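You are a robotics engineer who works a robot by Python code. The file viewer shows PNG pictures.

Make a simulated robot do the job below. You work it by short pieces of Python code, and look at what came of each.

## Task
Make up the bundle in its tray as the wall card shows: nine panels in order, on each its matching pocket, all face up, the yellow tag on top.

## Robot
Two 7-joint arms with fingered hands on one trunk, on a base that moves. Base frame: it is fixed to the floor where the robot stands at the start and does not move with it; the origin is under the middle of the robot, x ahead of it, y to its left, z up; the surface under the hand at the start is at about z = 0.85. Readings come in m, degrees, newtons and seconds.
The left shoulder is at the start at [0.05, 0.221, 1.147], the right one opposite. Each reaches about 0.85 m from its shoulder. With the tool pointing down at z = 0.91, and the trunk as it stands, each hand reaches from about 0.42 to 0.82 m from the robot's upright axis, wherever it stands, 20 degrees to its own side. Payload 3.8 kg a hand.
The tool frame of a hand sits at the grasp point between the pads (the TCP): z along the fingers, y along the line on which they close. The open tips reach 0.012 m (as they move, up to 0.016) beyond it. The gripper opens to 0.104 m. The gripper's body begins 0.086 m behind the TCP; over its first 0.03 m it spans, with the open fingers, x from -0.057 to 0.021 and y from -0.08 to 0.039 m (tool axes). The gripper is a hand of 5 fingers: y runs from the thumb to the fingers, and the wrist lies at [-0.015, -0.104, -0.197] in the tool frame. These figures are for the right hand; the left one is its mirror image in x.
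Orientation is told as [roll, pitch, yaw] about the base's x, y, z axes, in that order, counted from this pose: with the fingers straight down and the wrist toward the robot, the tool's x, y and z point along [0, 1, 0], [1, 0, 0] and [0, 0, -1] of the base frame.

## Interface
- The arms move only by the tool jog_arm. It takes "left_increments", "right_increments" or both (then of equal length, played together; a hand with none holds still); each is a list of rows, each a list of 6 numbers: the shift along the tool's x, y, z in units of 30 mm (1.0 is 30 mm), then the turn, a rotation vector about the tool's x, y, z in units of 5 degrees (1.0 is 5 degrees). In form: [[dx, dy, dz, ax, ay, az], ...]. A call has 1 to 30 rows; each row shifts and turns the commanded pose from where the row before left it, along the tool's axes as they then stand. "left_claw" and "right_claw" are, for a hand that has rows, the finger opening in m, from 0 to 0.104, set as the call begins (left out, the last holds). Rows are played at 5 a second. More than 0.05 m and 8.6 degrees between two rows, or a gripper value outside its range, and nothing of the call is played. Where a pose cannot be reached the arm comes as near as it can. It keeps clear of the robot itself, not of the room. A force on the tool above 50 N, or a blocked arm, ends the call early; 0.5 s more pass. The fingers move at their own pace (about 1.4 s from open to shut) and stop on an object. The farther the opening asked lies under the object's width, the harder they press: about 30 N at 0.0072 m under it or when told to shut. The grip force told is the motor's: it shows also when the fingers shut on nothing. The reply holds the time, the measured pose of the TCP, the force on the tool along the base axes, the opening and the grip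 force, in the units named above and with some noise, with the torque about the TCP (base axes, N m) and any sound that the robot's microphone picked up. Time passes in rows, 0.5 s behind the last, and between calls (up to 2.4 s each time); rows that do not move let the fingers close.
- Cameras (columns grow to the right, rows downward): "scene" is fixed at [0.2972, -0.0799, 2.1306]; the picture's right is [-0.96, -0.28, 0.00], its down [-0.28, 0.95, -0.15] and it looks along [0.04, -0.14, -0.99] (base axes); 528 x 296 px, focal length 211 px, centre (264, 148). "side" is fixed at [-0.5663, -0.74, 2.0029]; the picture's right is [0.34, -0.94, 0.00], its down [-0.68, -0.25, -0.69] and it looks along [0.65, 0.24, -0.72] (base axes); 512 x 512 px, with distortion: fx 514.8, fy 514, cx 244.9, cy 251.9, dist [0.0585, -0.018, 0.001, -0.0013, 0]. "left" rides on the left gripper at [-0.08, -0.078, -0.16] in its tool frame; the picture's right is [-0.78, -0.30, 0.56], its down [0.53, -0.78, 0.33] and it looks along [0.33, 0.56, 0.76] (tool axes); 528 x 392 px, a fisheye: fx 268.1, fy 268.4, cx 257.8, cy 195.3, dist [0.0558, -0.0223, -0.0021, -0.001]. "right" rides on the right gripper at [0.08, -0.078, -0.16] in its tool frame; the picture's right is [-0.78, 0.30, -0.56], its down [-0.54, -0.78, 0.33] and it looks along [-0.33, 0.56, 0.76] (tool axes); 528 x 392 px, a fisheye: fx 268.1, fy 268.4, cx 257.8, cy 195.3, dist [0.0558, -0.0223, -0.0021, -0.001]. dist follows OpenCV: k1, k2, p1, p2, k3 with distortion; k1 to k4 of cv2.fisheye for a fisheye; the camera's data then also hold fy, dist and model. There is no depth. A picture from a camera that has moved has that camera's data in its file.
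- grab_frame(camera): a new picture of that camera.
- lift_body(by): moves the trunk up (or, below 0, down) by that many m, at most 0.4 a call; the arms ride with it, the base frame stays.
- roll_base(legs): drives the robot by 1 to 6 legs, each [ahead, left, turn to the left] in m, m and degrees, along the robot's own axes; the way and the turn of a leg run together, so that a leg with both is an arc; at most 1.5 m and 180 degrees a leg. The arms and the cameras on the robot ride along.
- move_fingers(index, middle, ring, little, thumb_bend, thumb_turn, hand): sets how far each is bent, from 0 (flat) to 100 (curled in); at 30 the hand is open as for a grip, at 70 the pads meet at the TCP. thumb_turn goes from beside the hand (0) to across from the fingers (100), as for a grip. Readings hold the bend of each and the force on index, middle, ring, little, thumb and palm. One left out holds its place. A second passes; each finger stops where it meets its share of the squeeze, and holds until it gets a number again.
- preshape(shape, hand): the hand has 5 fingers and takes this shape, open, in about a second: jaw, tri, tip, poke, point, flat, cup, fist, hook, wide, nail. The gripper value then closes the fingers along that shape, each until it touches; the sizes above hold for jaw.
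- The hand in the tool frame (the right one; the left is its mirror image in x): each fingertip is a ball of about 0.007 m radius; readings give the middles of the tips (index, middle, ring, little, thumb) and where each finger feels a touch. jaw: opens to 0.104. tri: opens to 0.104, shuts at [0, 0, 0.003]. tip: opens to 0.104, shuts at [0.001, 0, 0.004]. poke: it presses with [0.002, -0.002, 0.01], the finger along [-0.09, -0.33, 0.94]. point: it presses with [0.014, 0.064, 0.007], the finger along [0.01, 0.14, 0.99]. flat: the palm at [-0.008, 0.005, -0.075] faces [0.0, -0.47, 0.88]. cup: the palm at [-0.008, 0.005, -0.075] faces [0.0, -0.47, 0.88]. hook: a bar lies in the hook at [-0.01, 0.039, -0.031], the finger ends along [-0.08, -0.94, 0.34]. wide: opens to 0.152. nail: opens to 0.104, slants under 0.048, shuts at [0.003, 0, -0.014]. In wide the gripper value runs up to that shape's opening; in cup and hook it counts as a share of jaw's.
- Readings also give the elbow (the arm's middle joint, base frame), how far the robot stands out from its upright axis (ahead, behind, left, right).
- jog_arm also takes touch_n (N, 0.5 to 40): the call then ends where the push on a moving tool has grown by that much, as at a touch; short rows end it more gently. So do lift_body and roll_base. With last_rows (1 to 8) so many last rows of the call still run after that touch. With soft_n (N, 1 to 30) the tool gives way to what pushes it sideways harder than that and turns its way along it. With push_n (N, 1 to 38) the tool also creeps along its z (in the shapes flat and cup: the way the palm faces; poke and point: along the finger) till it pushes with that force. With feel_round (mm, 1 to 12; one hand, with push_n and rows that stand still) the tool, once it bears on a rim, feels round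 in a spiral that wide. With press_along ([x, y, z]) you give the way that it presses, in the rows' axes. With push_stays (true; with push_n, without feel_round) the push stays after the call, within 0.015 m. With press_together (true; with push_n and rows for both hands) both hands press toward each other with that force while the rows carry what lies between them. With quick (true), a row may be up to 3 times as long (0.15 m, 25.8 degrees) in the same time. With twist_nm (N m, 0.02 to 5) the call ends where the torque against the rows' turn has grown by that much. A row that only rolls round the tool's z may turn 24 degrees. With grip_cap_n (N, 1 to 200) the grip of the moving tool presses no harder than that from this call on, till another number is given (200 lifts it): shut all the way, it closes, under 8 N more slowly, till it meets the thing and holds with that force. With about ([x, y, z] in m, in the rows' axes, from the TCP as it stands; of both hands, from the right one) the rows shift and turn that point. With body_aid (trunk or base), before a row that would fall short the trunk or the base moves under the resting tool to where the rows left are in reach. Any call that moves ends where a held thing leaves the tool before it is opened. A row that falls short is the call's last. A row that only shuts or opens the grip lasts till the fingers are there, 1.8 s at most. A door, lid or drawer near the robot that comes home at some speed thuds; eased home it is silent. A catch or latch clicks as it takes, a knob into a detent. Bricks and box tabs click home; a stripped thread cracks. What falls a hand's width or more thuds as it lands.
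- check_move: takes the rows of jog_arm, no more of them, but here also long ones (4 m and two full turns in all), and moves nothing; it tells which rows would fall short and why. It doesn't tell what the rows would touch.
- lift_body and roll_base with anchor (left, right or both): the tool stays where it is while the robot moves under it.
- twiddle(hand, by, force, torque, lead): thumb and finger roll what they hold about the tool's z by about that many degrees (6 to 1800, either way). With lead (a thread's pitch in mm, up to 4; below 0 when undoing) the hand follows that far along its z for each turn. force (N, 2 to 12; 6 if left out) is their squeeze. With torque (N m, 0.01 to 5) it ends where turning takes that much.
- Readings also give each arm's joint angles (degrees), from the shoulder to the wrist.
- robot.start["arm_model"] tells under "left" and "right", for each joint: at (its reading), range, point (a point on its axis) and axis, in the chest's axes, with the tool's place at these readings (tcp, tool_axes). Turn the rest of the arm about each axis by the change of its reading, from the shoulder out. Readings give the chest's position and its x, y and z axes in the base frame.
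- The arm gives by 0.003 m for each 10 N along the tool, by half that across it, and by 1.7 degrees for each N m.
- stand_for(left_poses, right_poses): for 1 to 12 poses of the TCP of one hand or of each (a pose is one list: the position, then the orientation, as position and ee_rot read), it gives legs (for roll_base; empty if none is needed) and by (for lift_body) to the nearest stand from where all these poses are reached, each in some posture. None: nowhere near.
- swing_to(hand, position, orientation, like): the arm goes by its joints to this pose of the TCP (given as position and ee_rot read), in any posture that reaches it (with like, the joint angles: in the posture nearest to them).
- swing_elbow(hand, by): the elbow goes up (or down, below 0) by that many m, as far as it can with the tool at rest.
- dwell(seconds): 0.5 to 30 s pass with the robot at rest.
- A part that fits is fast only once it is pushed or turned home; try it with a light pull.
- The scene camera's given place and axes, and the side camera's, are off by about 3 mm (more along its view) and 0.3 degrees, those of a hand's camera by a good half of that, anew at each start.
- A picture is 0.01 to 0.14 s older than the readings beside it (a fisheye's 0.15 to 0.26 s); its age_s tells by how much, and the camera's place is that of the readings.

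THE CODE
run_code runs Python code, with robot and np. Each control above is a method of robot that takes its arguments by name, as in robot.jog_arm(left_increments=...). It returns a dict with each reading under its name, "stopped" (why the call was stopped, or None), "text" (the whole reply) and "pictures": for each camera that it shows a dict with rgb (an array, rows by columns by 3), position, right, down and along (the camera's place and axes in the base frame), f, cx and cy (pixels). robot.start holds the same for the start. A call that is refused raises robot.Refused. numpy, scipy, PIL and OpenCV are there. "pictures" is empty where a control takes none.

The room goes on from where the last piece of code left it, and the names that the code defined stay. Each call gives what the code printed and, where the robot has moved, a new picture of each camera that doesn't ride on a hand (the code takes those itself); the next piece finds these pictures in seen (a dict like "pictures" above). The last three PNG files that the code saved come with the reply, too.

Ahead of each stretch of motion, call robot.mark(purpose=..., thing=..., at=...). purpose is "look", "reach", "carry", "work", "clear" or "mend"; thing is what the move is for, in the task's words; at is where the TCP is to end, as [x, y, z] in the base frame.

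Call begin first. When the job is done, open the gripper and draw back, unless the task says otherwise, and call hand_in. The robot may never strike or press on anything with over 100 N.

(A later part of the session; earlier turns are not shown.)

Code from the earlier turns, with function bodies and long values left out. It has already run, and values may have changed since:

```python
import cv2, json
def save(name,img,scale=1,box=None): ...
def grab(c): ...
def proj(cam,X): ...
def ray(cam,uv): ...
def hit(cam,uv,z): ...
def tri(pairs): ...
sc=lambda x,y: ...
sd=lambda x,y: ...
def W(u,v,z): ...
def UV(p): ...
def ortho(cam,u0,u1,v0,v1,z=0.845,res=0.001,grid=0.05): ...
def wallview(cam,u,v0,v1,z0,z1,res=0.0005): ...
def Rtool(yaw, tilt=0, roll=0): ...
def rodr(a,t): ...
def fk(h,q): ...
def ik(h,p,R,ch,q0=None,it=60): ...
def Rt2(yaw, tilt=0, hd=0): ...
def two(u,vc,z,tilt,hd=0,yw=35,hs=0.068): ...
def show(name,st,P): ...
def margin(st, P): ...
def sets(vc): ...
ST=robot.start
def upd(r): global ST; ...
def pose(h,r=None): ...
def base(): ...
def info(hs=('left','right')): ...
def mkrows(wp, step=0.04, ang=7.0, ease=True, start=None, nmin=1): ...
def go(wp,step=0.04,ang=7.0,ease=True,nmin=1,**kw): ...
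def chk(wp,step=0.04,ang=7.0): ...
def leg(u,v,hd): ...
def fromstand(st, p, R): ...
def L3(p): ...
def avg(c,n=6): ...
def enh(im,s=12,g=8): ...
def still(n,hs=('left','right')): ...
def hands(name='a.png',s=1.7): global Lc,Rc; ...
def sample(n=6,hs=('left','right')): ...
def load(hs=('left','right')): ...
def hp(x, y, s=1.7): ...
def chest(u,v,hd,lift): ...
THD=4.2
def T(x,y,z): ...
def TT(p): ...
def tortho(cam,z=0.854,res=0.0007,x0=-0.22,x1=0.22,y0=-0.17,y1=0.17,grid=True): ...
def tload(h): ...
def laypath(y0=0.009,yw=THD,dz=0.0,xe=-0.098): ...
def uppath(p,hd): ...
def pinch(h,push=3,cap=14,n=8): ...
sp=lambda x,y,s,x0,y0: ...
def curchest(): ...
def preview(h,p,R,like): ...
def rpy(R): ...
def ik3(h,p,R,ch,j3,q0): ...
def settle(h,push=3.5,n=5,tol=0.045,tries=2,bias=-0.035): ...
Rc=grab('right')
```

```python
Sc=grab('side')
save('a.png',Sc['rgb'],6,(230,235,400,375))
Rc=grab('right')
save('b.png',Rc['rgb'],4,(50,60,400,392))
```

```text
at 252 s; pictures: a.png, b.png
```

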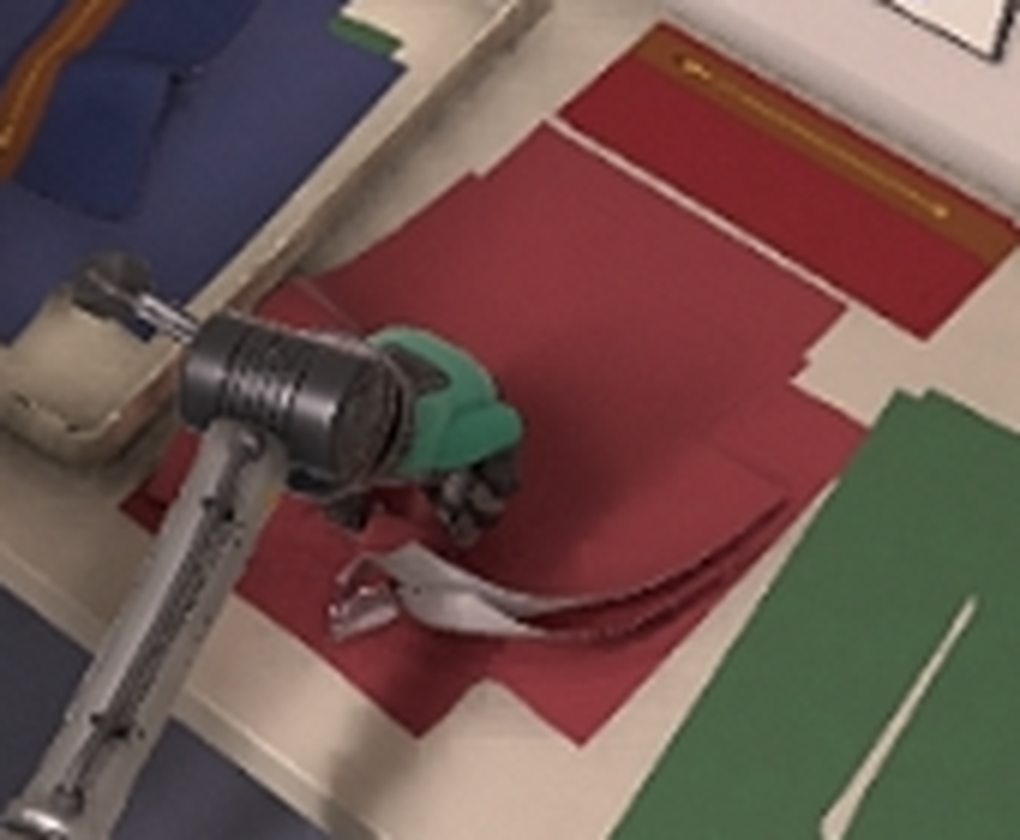

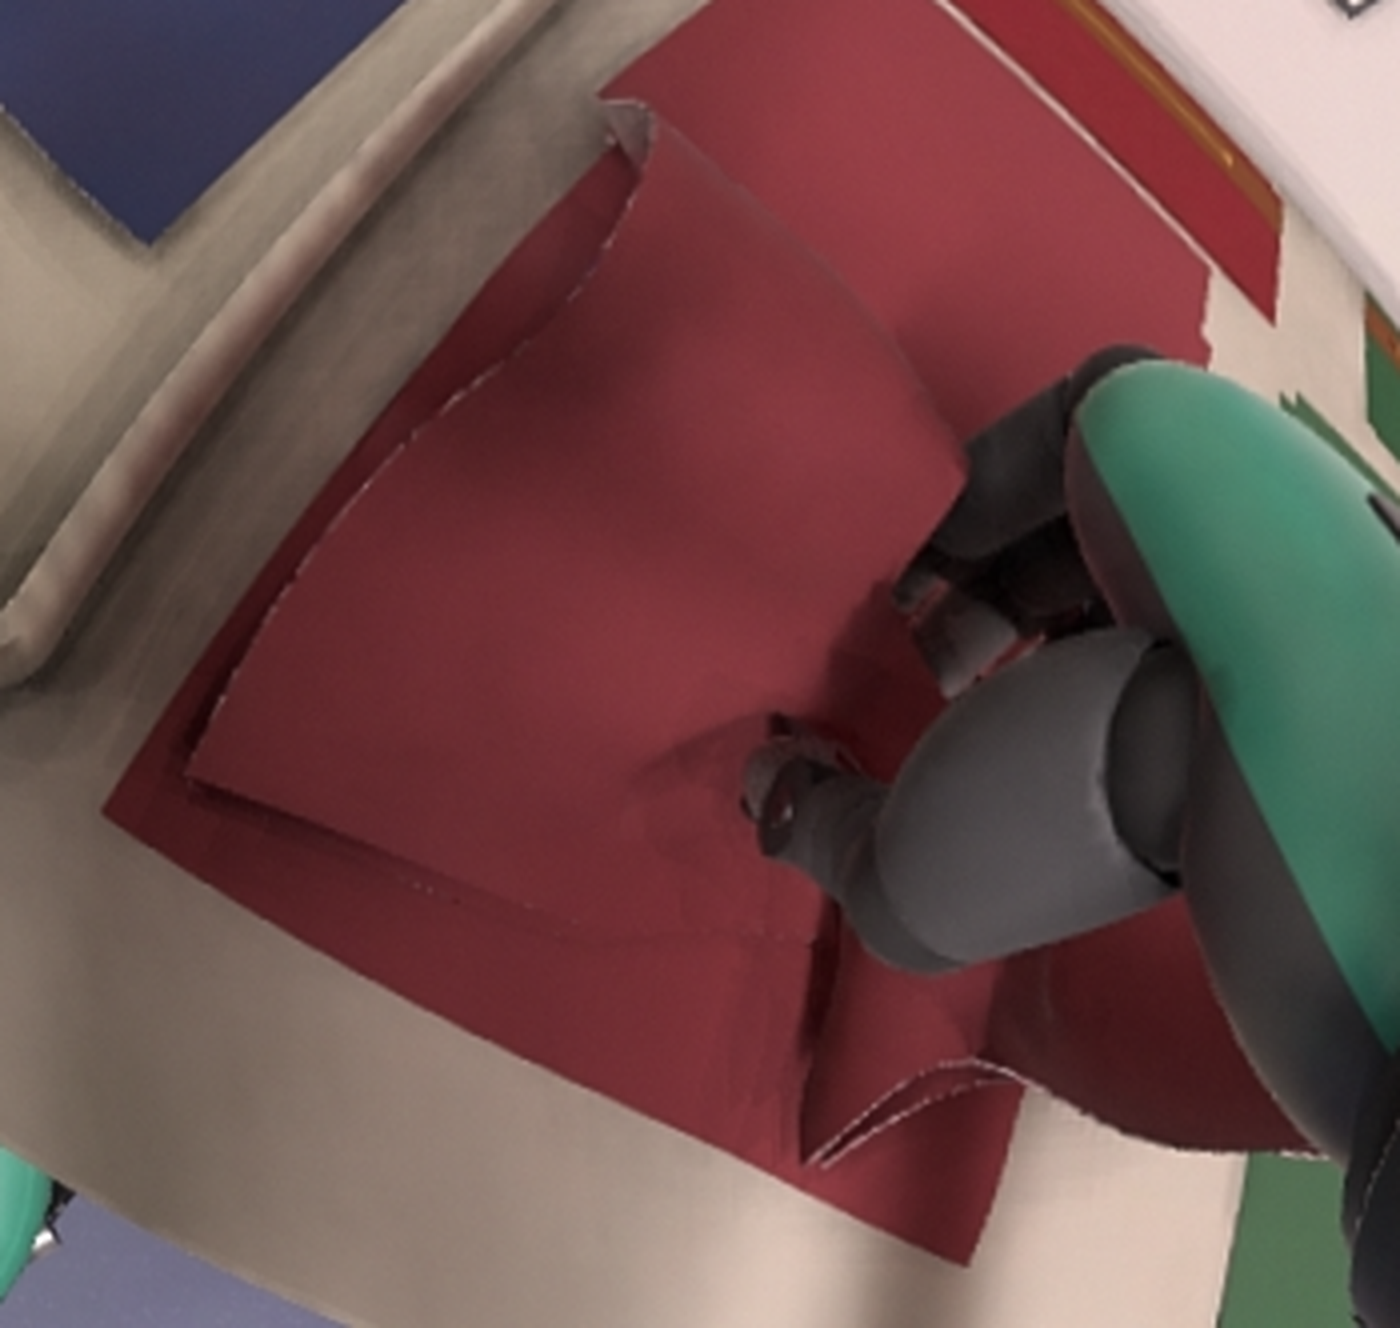

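```python
p,R=pose('right');u,v,z=UV(p)
robot.mark(purpose='carry',thing='red panel 3',at=list(map(float,W(u+0.012,v,0.915))))
go({'right':[(W(u+0.012,v,0.915),Rtool(2.6,4))]},step=0.02)
info(['right'])
Sc=grab('side')
save('a.png',Sc['rgb'],6,(230,235,400,375))
Rc=grab('right')
save('b.png',Rc['rgb'],3)
```

```text
t 253.1 base [ 0.08  -0.103  0.4  ] chest [0.0317, -0.1204, 1.2148] [0.9238, -0.3748, -0.0778]
right uvz [ 0.4748 -0.4344  0.9134] rot [ 0.3 -3.9  2.6] F [-0.1, 0.5, -0.1] w 0.0025 g 14.1 ff [0.1, 0.0, 0.1, 0.0, 0.0, 0.0] q [-21  41  22 134  40 -70  14] el [ 0.05 -0.52  1.01]
at 253 s; pictures: scene, side, a.png, b.png
```

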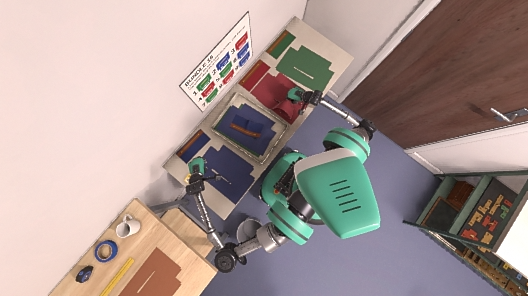

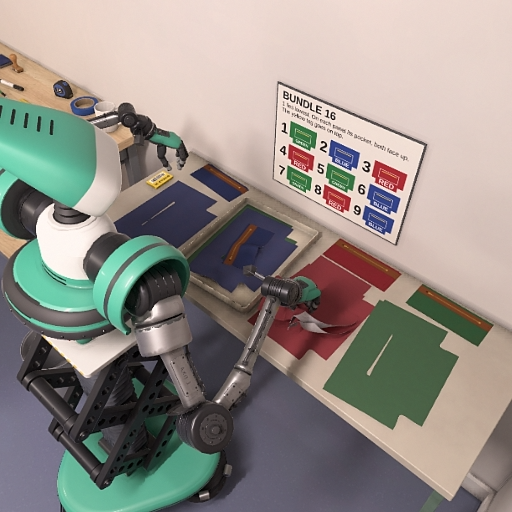

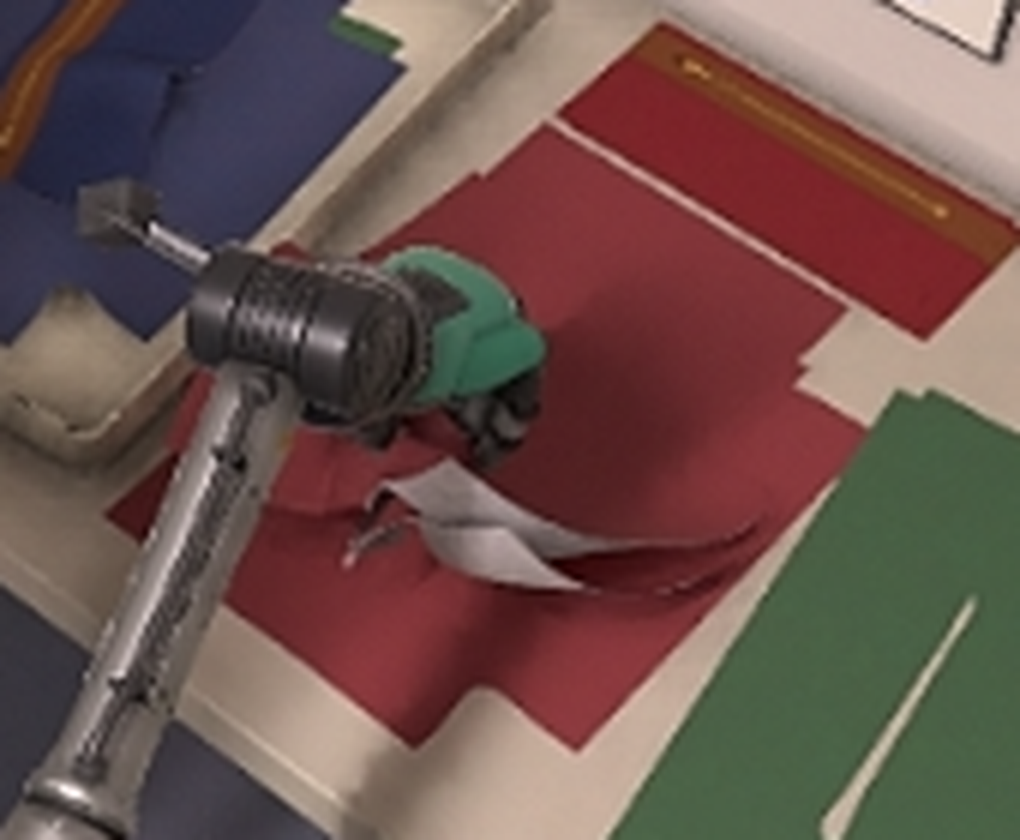

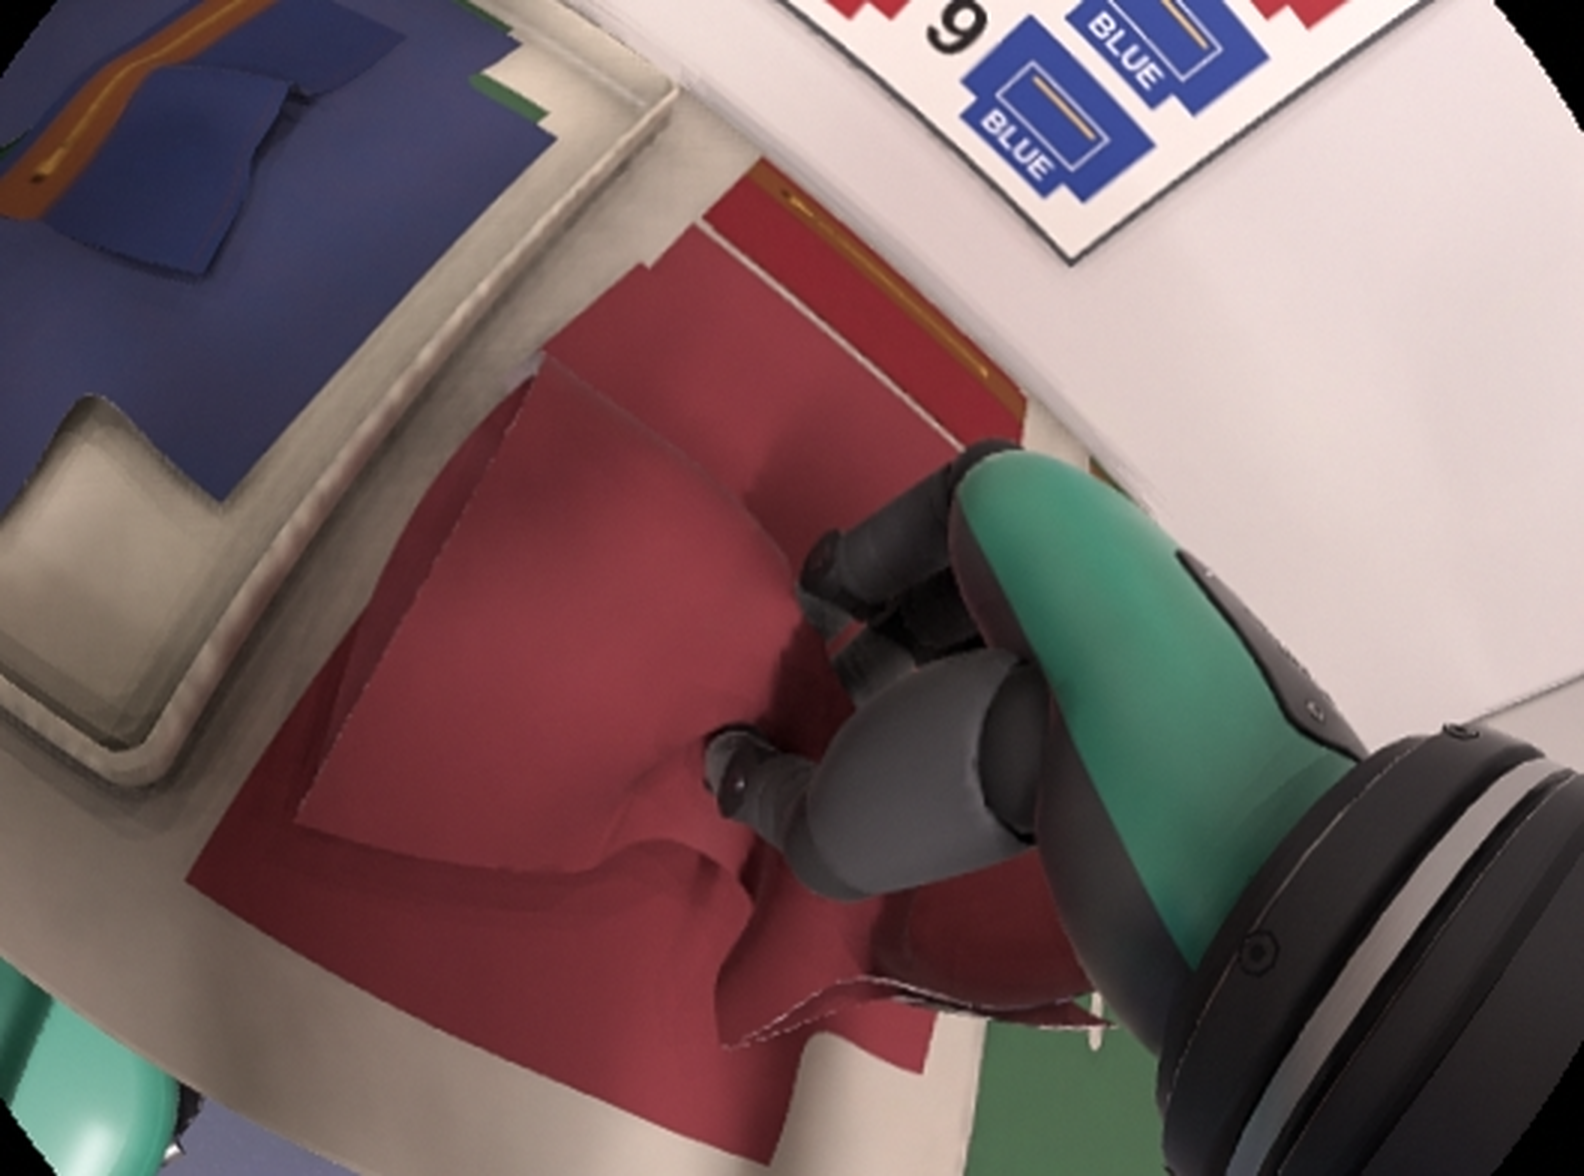

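```python
a=ortho(Rc,0.33,0.85,-0.65,-0.27,0.853,0.0006)
b=ortho(Sc,0.33,0.85,-0.65,-0.27,0.853,0.0006)
def enh(im):
    im=im.astype(np.float32);return np.clip((im-30)*1.8,0,255).astype(np.uint8)
save('a.png',np.hstack([enh(a),enh(b)]),1.2)
g=Rc['rgb'][...,0].astype(np.float32)
acc=np.mean([grab('right')['rgb'].astype(np.float32) for k in range(8)],0)
g=acc[...,0];hp_=g-cv2.GaussianBlur(g,(0,0),4)
save('b.png',np.clip(128+hp_*14,0,255),3)
acs=np.mean([grab('side')['rgb'].astype(np.float32) for k in range(8)],0)
g=acs[...,0];hp_=g-cv2.GaussianBlur(g,(0,0),3)
save('c.png',np.clip(128+hp_*12,0,255),6,(230,235,400,375))
```

```text
at 253 s; pictures: a.png, b.png, c.png
```

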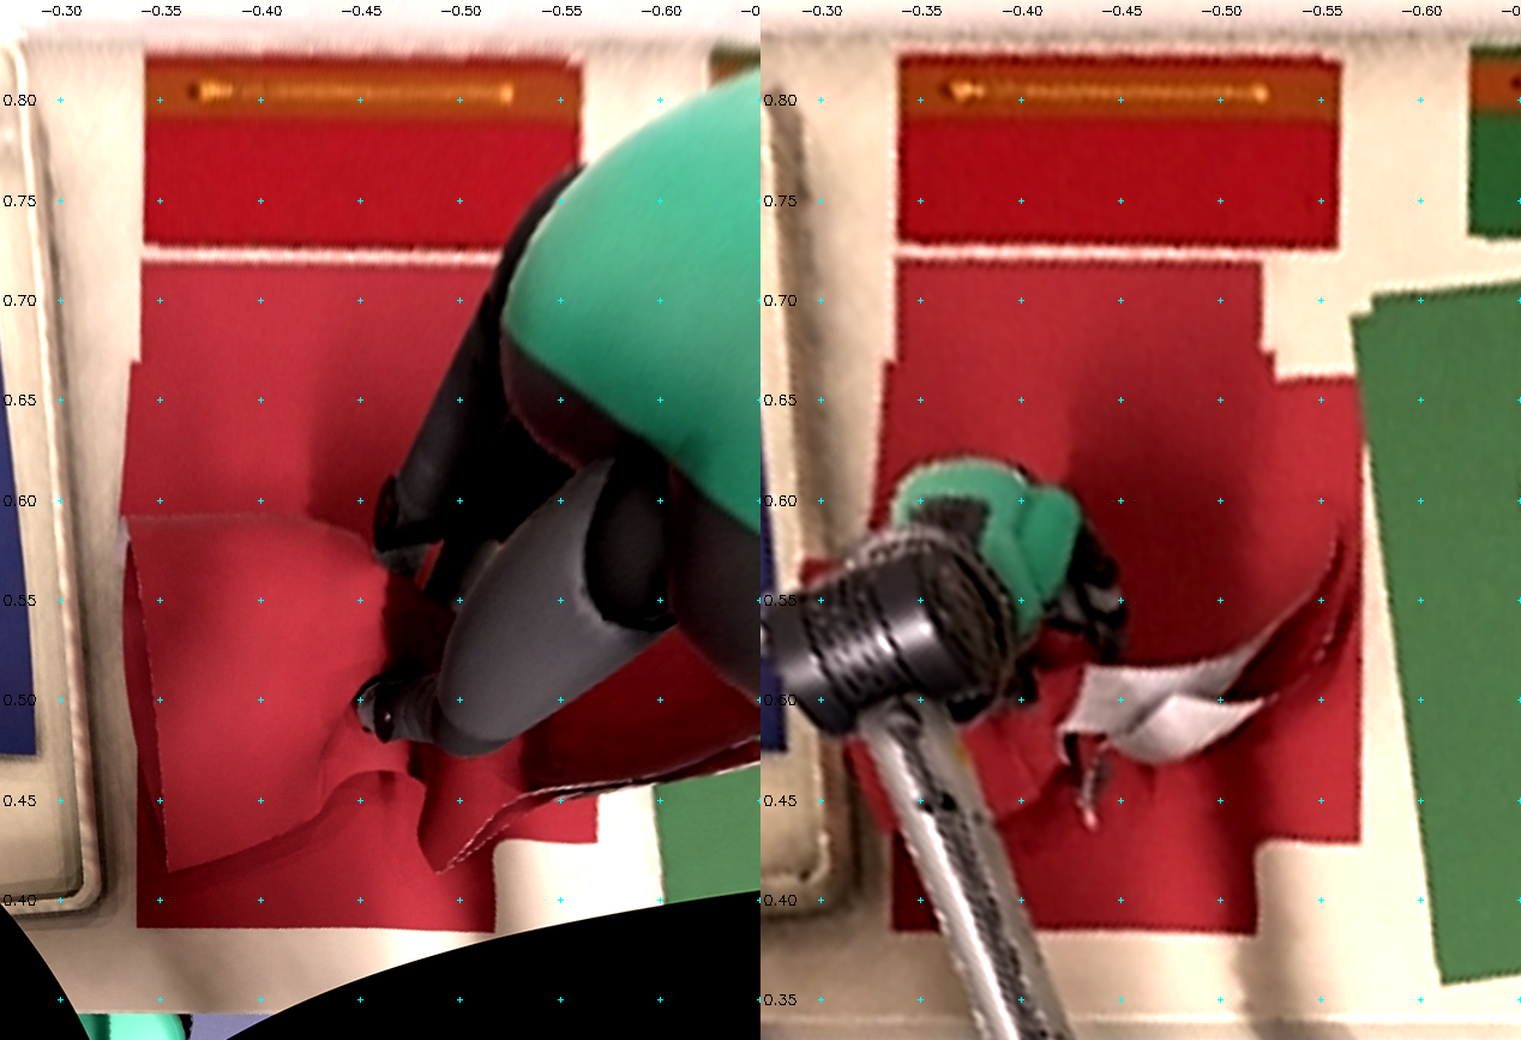

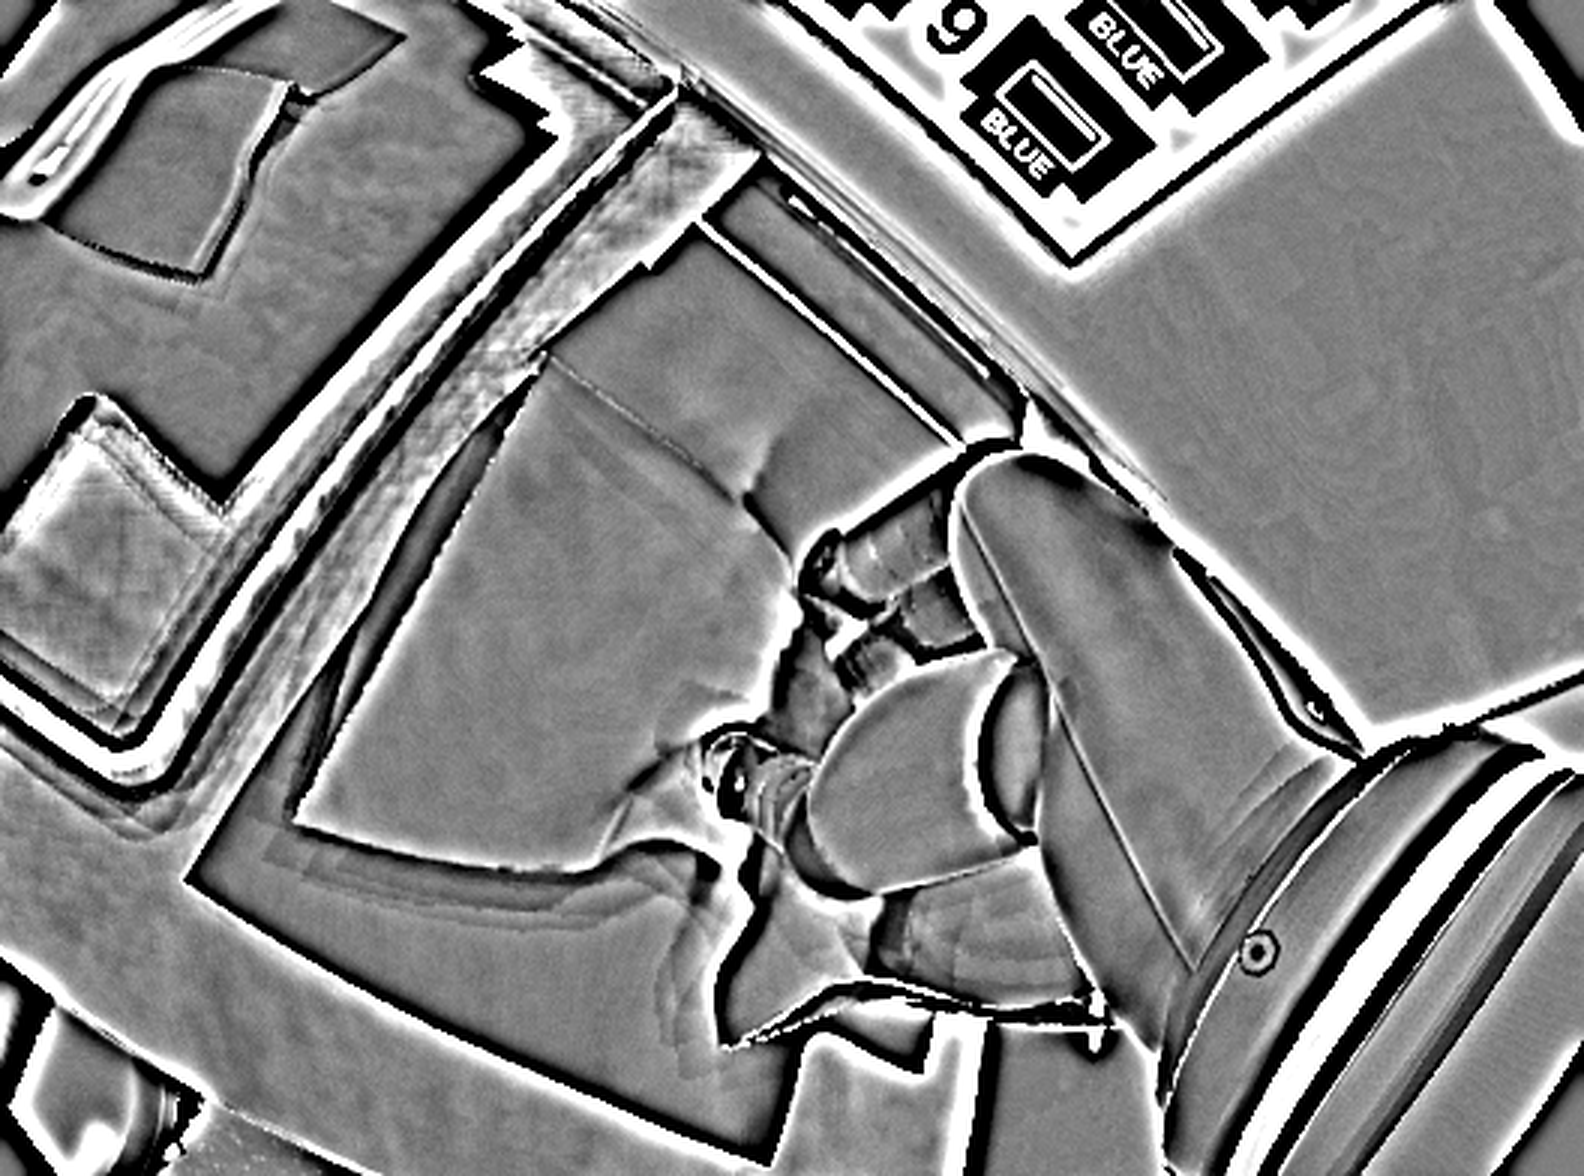

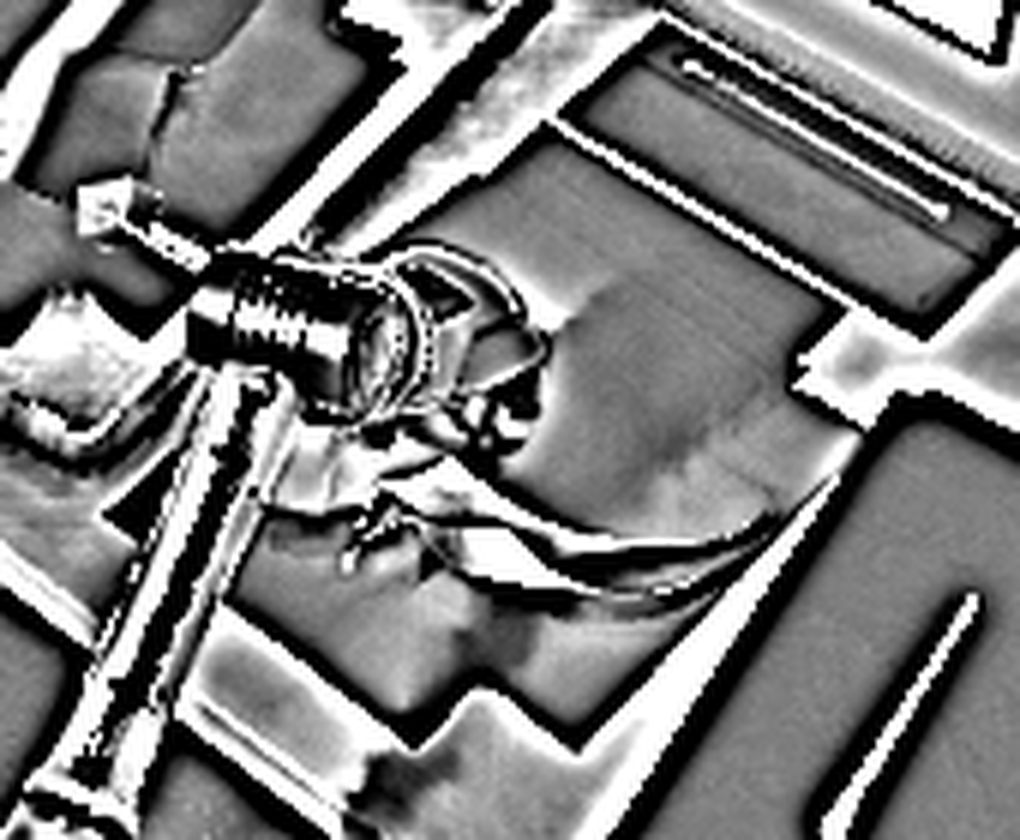

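```python
LOG=[]
def upd(r):
    global ST
    ST=r
    LOG.append({k:v for k,v in r.items() if k not in('pictures','text')})
    if r.get('stopped'): print('STOPPED:',r['stopped'])
    return r
robot.mark(purpose='mend',thing='red panel 3 (two plies came up)',at=list(map(float,W(0.462,-0.434,0.866))))
go({'right':[(W(0.462,-0.434,0.8665),Rtool(2.6,0.6))]},step=0.02)
info(['right']);print(tload('right'))
upd(robot.jog_arm(**still(12,['right']),right_claw=0.088,push_n=1.5))
info(['right']);print(tload('right'),ST['right_fingertips'],ST['right_mean force'] if 'right_mean force' in ST else None)
Sc=grab('side')
save('a.png',Sc['rgb'],6,(230,235,400,375))
Rc=grab('right')
save('b.png',Rc['rgb'],3)
```

```text
t 254.6 base [ 0.08  -0.103  0.4  ] chest [0.0317, -0.1204, 1.2148] [0.9239, -0.3748, -0.0777]
right uvz [ 0.4621 -0.4325  0.8668] rot [ 0.  -0.9  2.6] F [0.2, 0.1, 0.3] w 0.0024 g 13.7 ff [0.1, 0.0, 0.0, 0.1, 0.1, 0.1] q [-24  40  18 131  36 -67  12] el [ 0.04 -0.52  1.01]
(np.float64(0.29753045510200055), np.float64(0.002711543132867865))
t 257.9 base [ 0.08  -0.103  0.4  ] chest [0.0316, -0.1203, 1.2148] [0.9239, -0.3748, -0.0776]
right uvz [ 0.4624 -0.4335  0.8634] rot [ 0.  -0.8  2.6] F [-0.1, 0.2, 2.4] w 0.087 g 0.1 ff [0.0, 0.1, 0.0, 0.0, 0.0, 0.0] q [-24  39  17 131  36 -66  12] el [ 0.03 -0.51  1.  ]
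(np.float64(2.4020181022892753), np.float64(0.034970754978623994)) [[0.0057, 0.0515, 0.0031], [-0.011, 0.0512, 0.0037], [-0.0278, 0.0524, -0.0002], [-0.0435, 0.0519, -0.0162], [0.0006, -0.0528, 0.0026]] [-0.03, -0.09, 0.74]
at 258 s; pictures: scene, side, a.png, b.png
```

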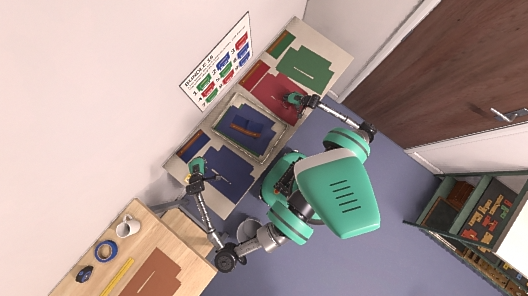

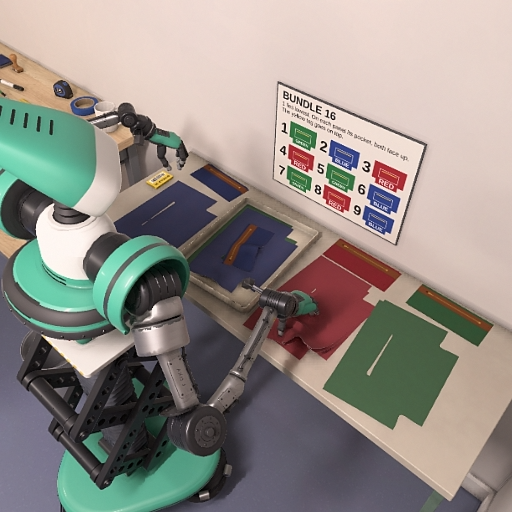

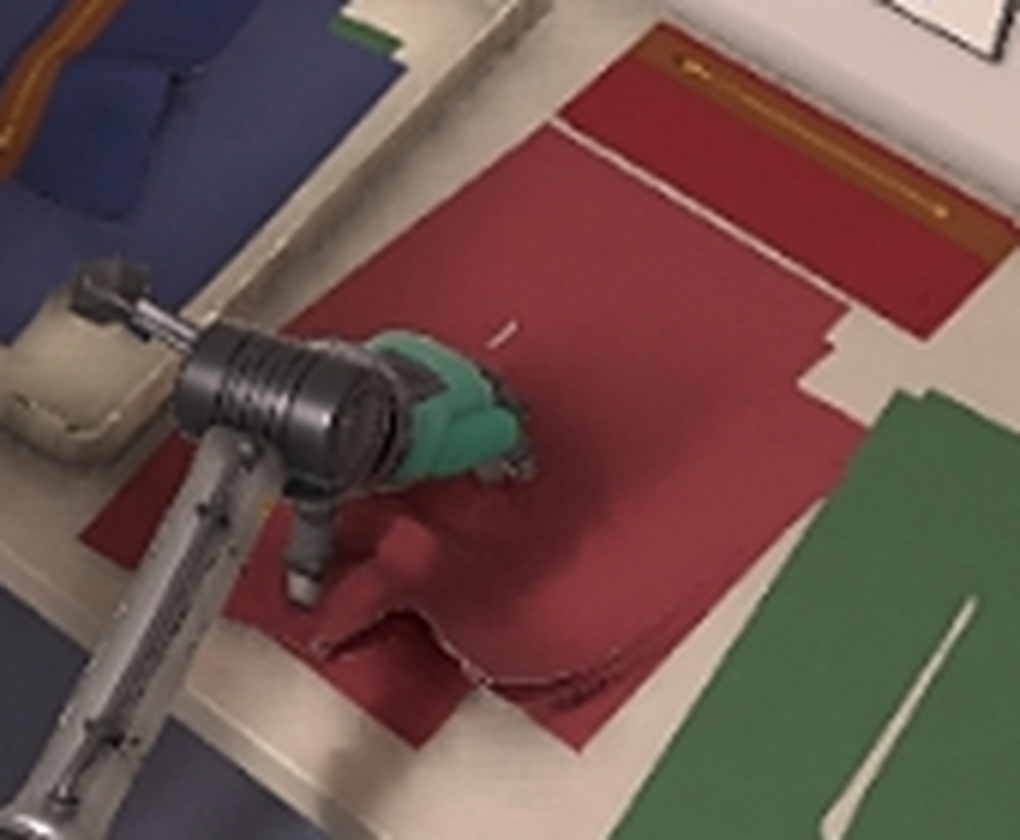

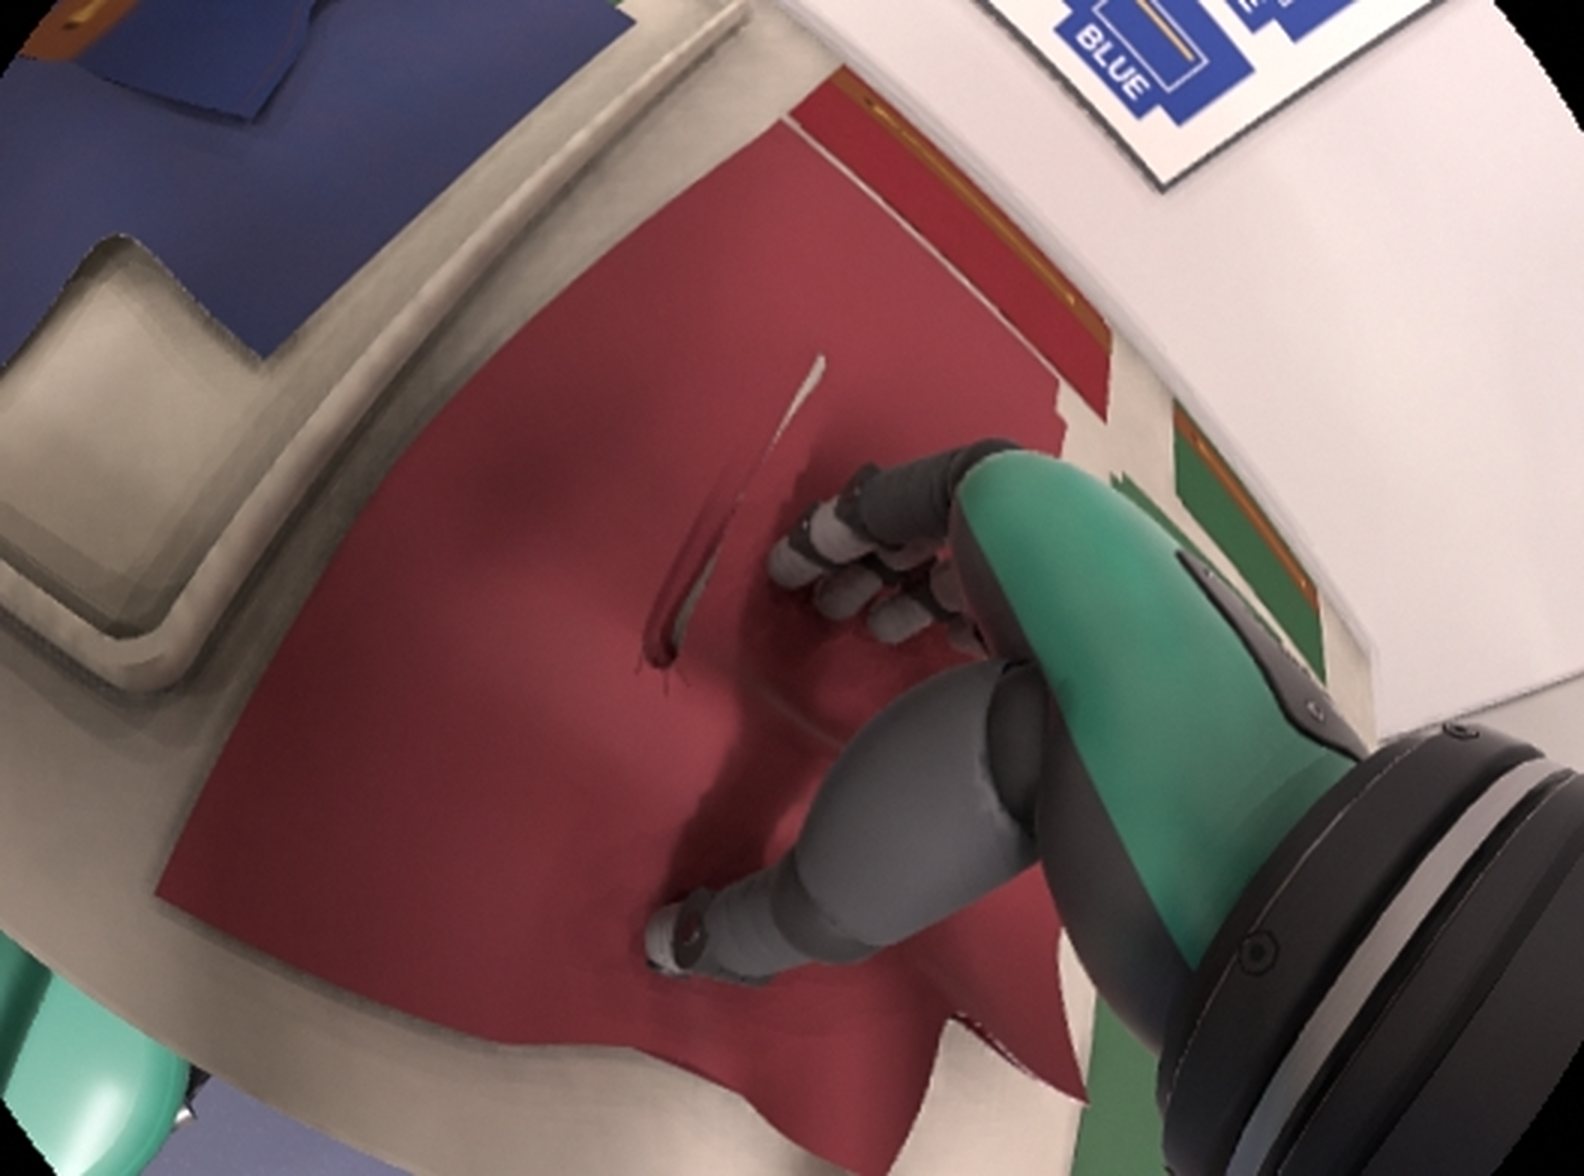

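```python
wp={'right':[(W(0.475,-0.435,0.895),Rtool(2.0,0.5)),(W(0.60,-0.44,0.895),Rtool(0.5,0.5)),(W(0.628,-0.44,0.8665),Rtool(0,0.5))]}
r=chk(wp,0.035)
r2=robot.check_move(**mkrows({'right':[(W(0.56,-0.44,1.0),Rtool(0,5)),(W(0.49,-0.43,1.10),Rtool(0,12)),(W(0.47,-0.41,1.17),Rtool(0,20)),(T(-0.12,0,1.17),Rtool(THD,20)),(T(-0.04,0,1.0),Rtool(THD,8)),(T(0.087,0,0.875),Rtool(THD,0))]}));print(r2['text'])
if 'every row is in reach' in r['text']:
    robot.mark(purpose='mend',thing='red panel 3, new pinch at its far end',at=list(map(float,W(0.628,-0.44,0.864))))
    go(wp,step=0.035,right_claw=0.082)
    settle('right',push=1.8,n=6,tol=0.03,bias=-0.015)
    info(['right']);print(ST.get('right_mean force'))
    Sc=grab('side');Rc=grab('right')
    save('a.png',np.hstack([enh(ortho(Rc,0.33,0.85,-0.65,-0.27,0.853,0.0006)),enh(ortho(Sc,0.33,0.85,-0.65,-0.27,0.853,0.0006))]),1.2)
```

```text
every row is in reach
right fingertips at the last pose, as now bent (base frame): [[0.464, -0.658, 0.861], [0.457, -0.674, 0.861], [0.452, -0.69, 0.865], [0.446, -0.704, 0.881], [0.366, -0.625, 0.861]]
right hand would fall short: row 11, 12, 13, 14, 15, 16 (row 11: joint 4 at its end (1 is at the shoulder); short by 0.034 m and 2.0 degrees; another posture of the arm reaches the last pose; with body_aid the robot looks for a place from which the rows are in reach)
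right fingertips at the last pose, as now bent (base frame): [[0.61, -0.401, 0.869], [0.605, -0.417, 0.869], [0.6, -0.434, 0.873], [0.596, -0.448, 0.889], [0.51, -0.375, 0.87]]
  settle F 3.0 tx 0.102 z 0.8637 w 0.0832 g 0.0 [-0.1, -0.6, -22.0]
  settle F 2.6 tx -0.026 z 0.8651 w 0.0823 g 0.0 [0.1, -0.2, -21.9]
t 262.6 base [ 0.08  -0.103  0.4  ] chest [0.0317, -0.1204, 1.2148] [0.9238, -0.3748, -0.0777]
right uvz [ 0.6272 -0.4407  0.8651] rot [ 0.1 -0.2  0.3] F [-0.6, -0.1, 2.6] w 0.0823 g 0.0 ff [0.1, 0.1, 0.0, 0.0, 0.1, 0.0] q [ 19  40  -9  97  34 -68  12] el [ 0.2 -0.5  1. ]
[-0.51, -0.29, 1.91]
at 263 s; pictures: scene, side, a.png
```

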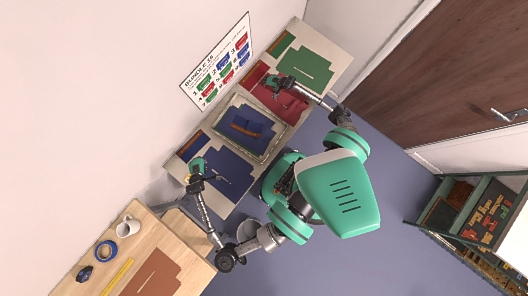

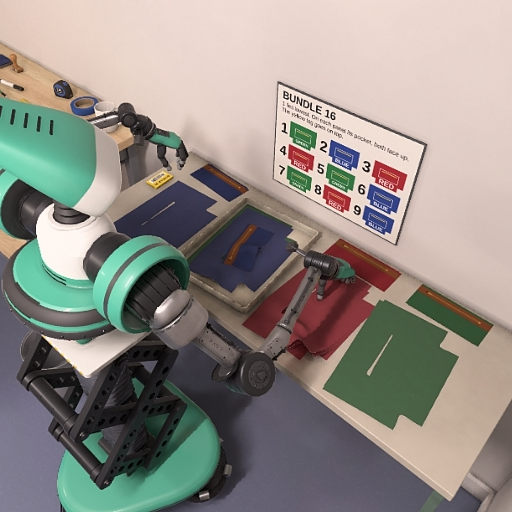

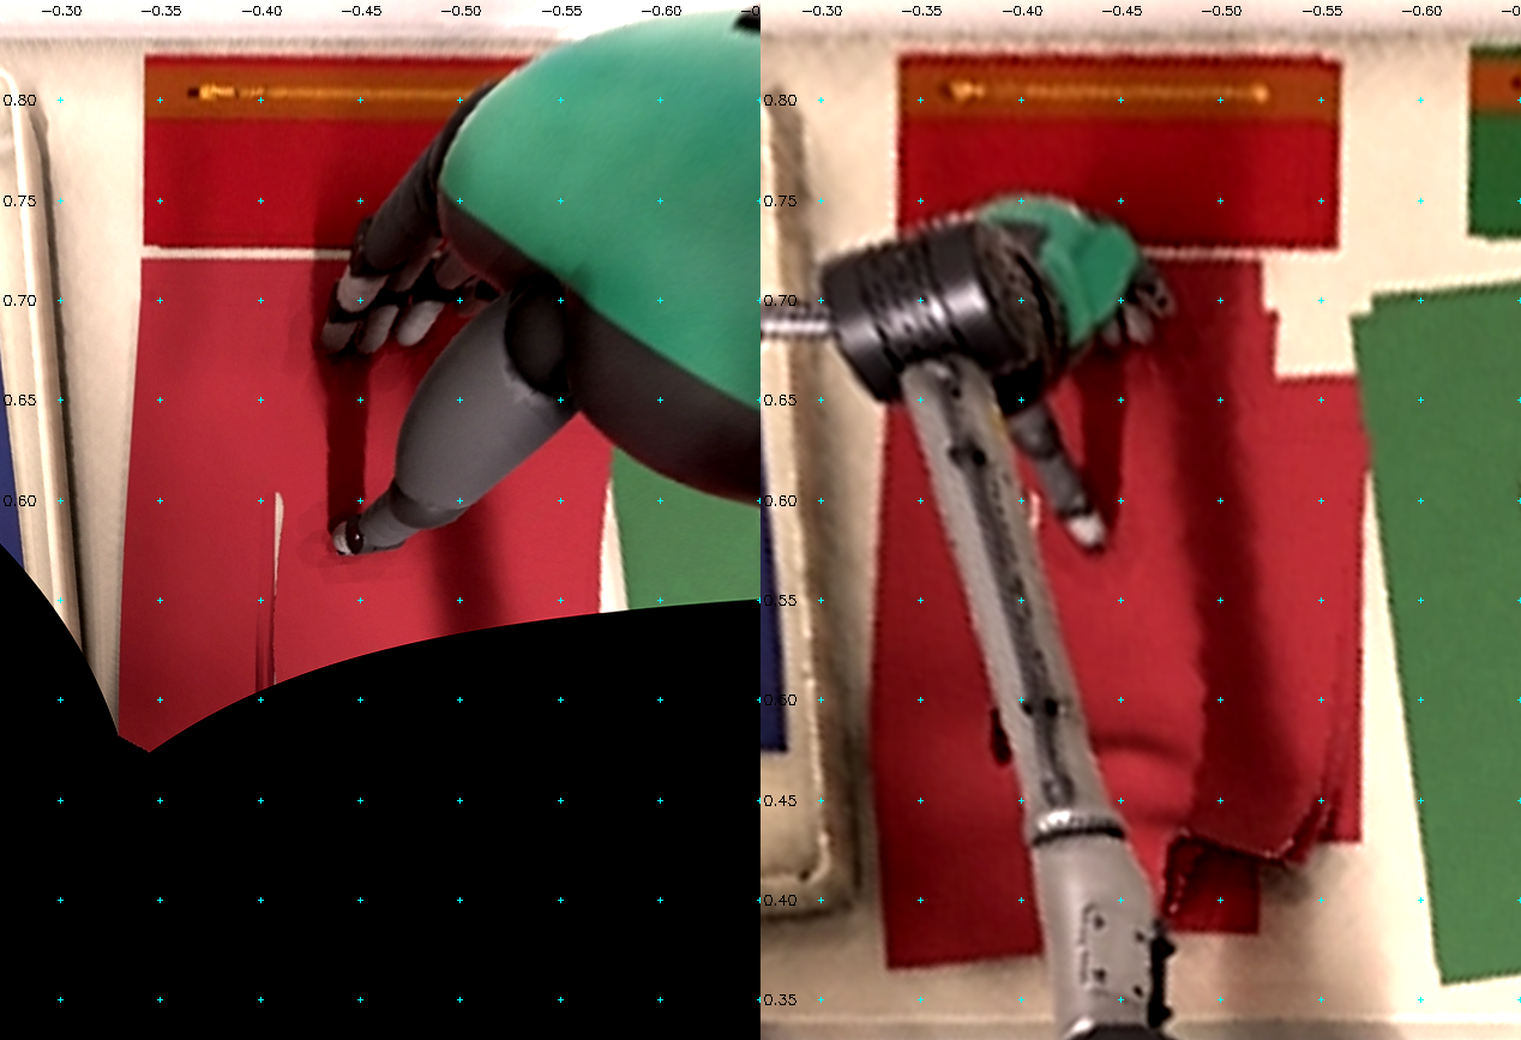

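```python
robot.mark(purpose='reach',thing='red panel 3',at=list(map(float,pose('right')[0])))
upd(robot.jog_arm(**still(6,['right']),right_claw=0.04,push_n=1.6))
info(['right']);print(tload('right'),ST.get('right_mean force'),ST['right_fingertips'])
Sc=grab('side')
save('a.png',Sc['rgb'],6,(230,235,400,375))
Rc=grab('right')
save('b.png',Rc['rgb'],3)
```

```text
STOPPED: stopped in row 6 (right hand): the held thing left the tool; the commanded pose is now the measured one
t 264.6 base [ 0.08  -0.103  0.4  ] chest [0.0318, -0.1204, 1.2148] [0.9239, -0.3748, -0.0778]
right uvz [ 0.6276 -0.4406  0.8649] rot [ 0.1 -0.1  0.3] F [0.2, -0.5, 1.6] w 0.0389 g 0.1 ff [0.0, 0.1, 0.0, 0.0, 0.0, 0.1] q [ 19  40  -9  97  35 -68  12] el [ 0.2 -0.5  1. ]
(np.float64(1.600025250485185), np.float64(-0.026121126843327572)) [0.1, -0.1, 1.3] [[0.0055, 0.0268, 0.0044], [-0.0112, 0.0277, 0.004], [-0.0281, 0.0275, 0.0005], [-0.042, 0.0304, -0.012], [-0.0002, -0.0267, 0.0037]]
at 265 s; pictures: scene, side, a.png, b.png
```

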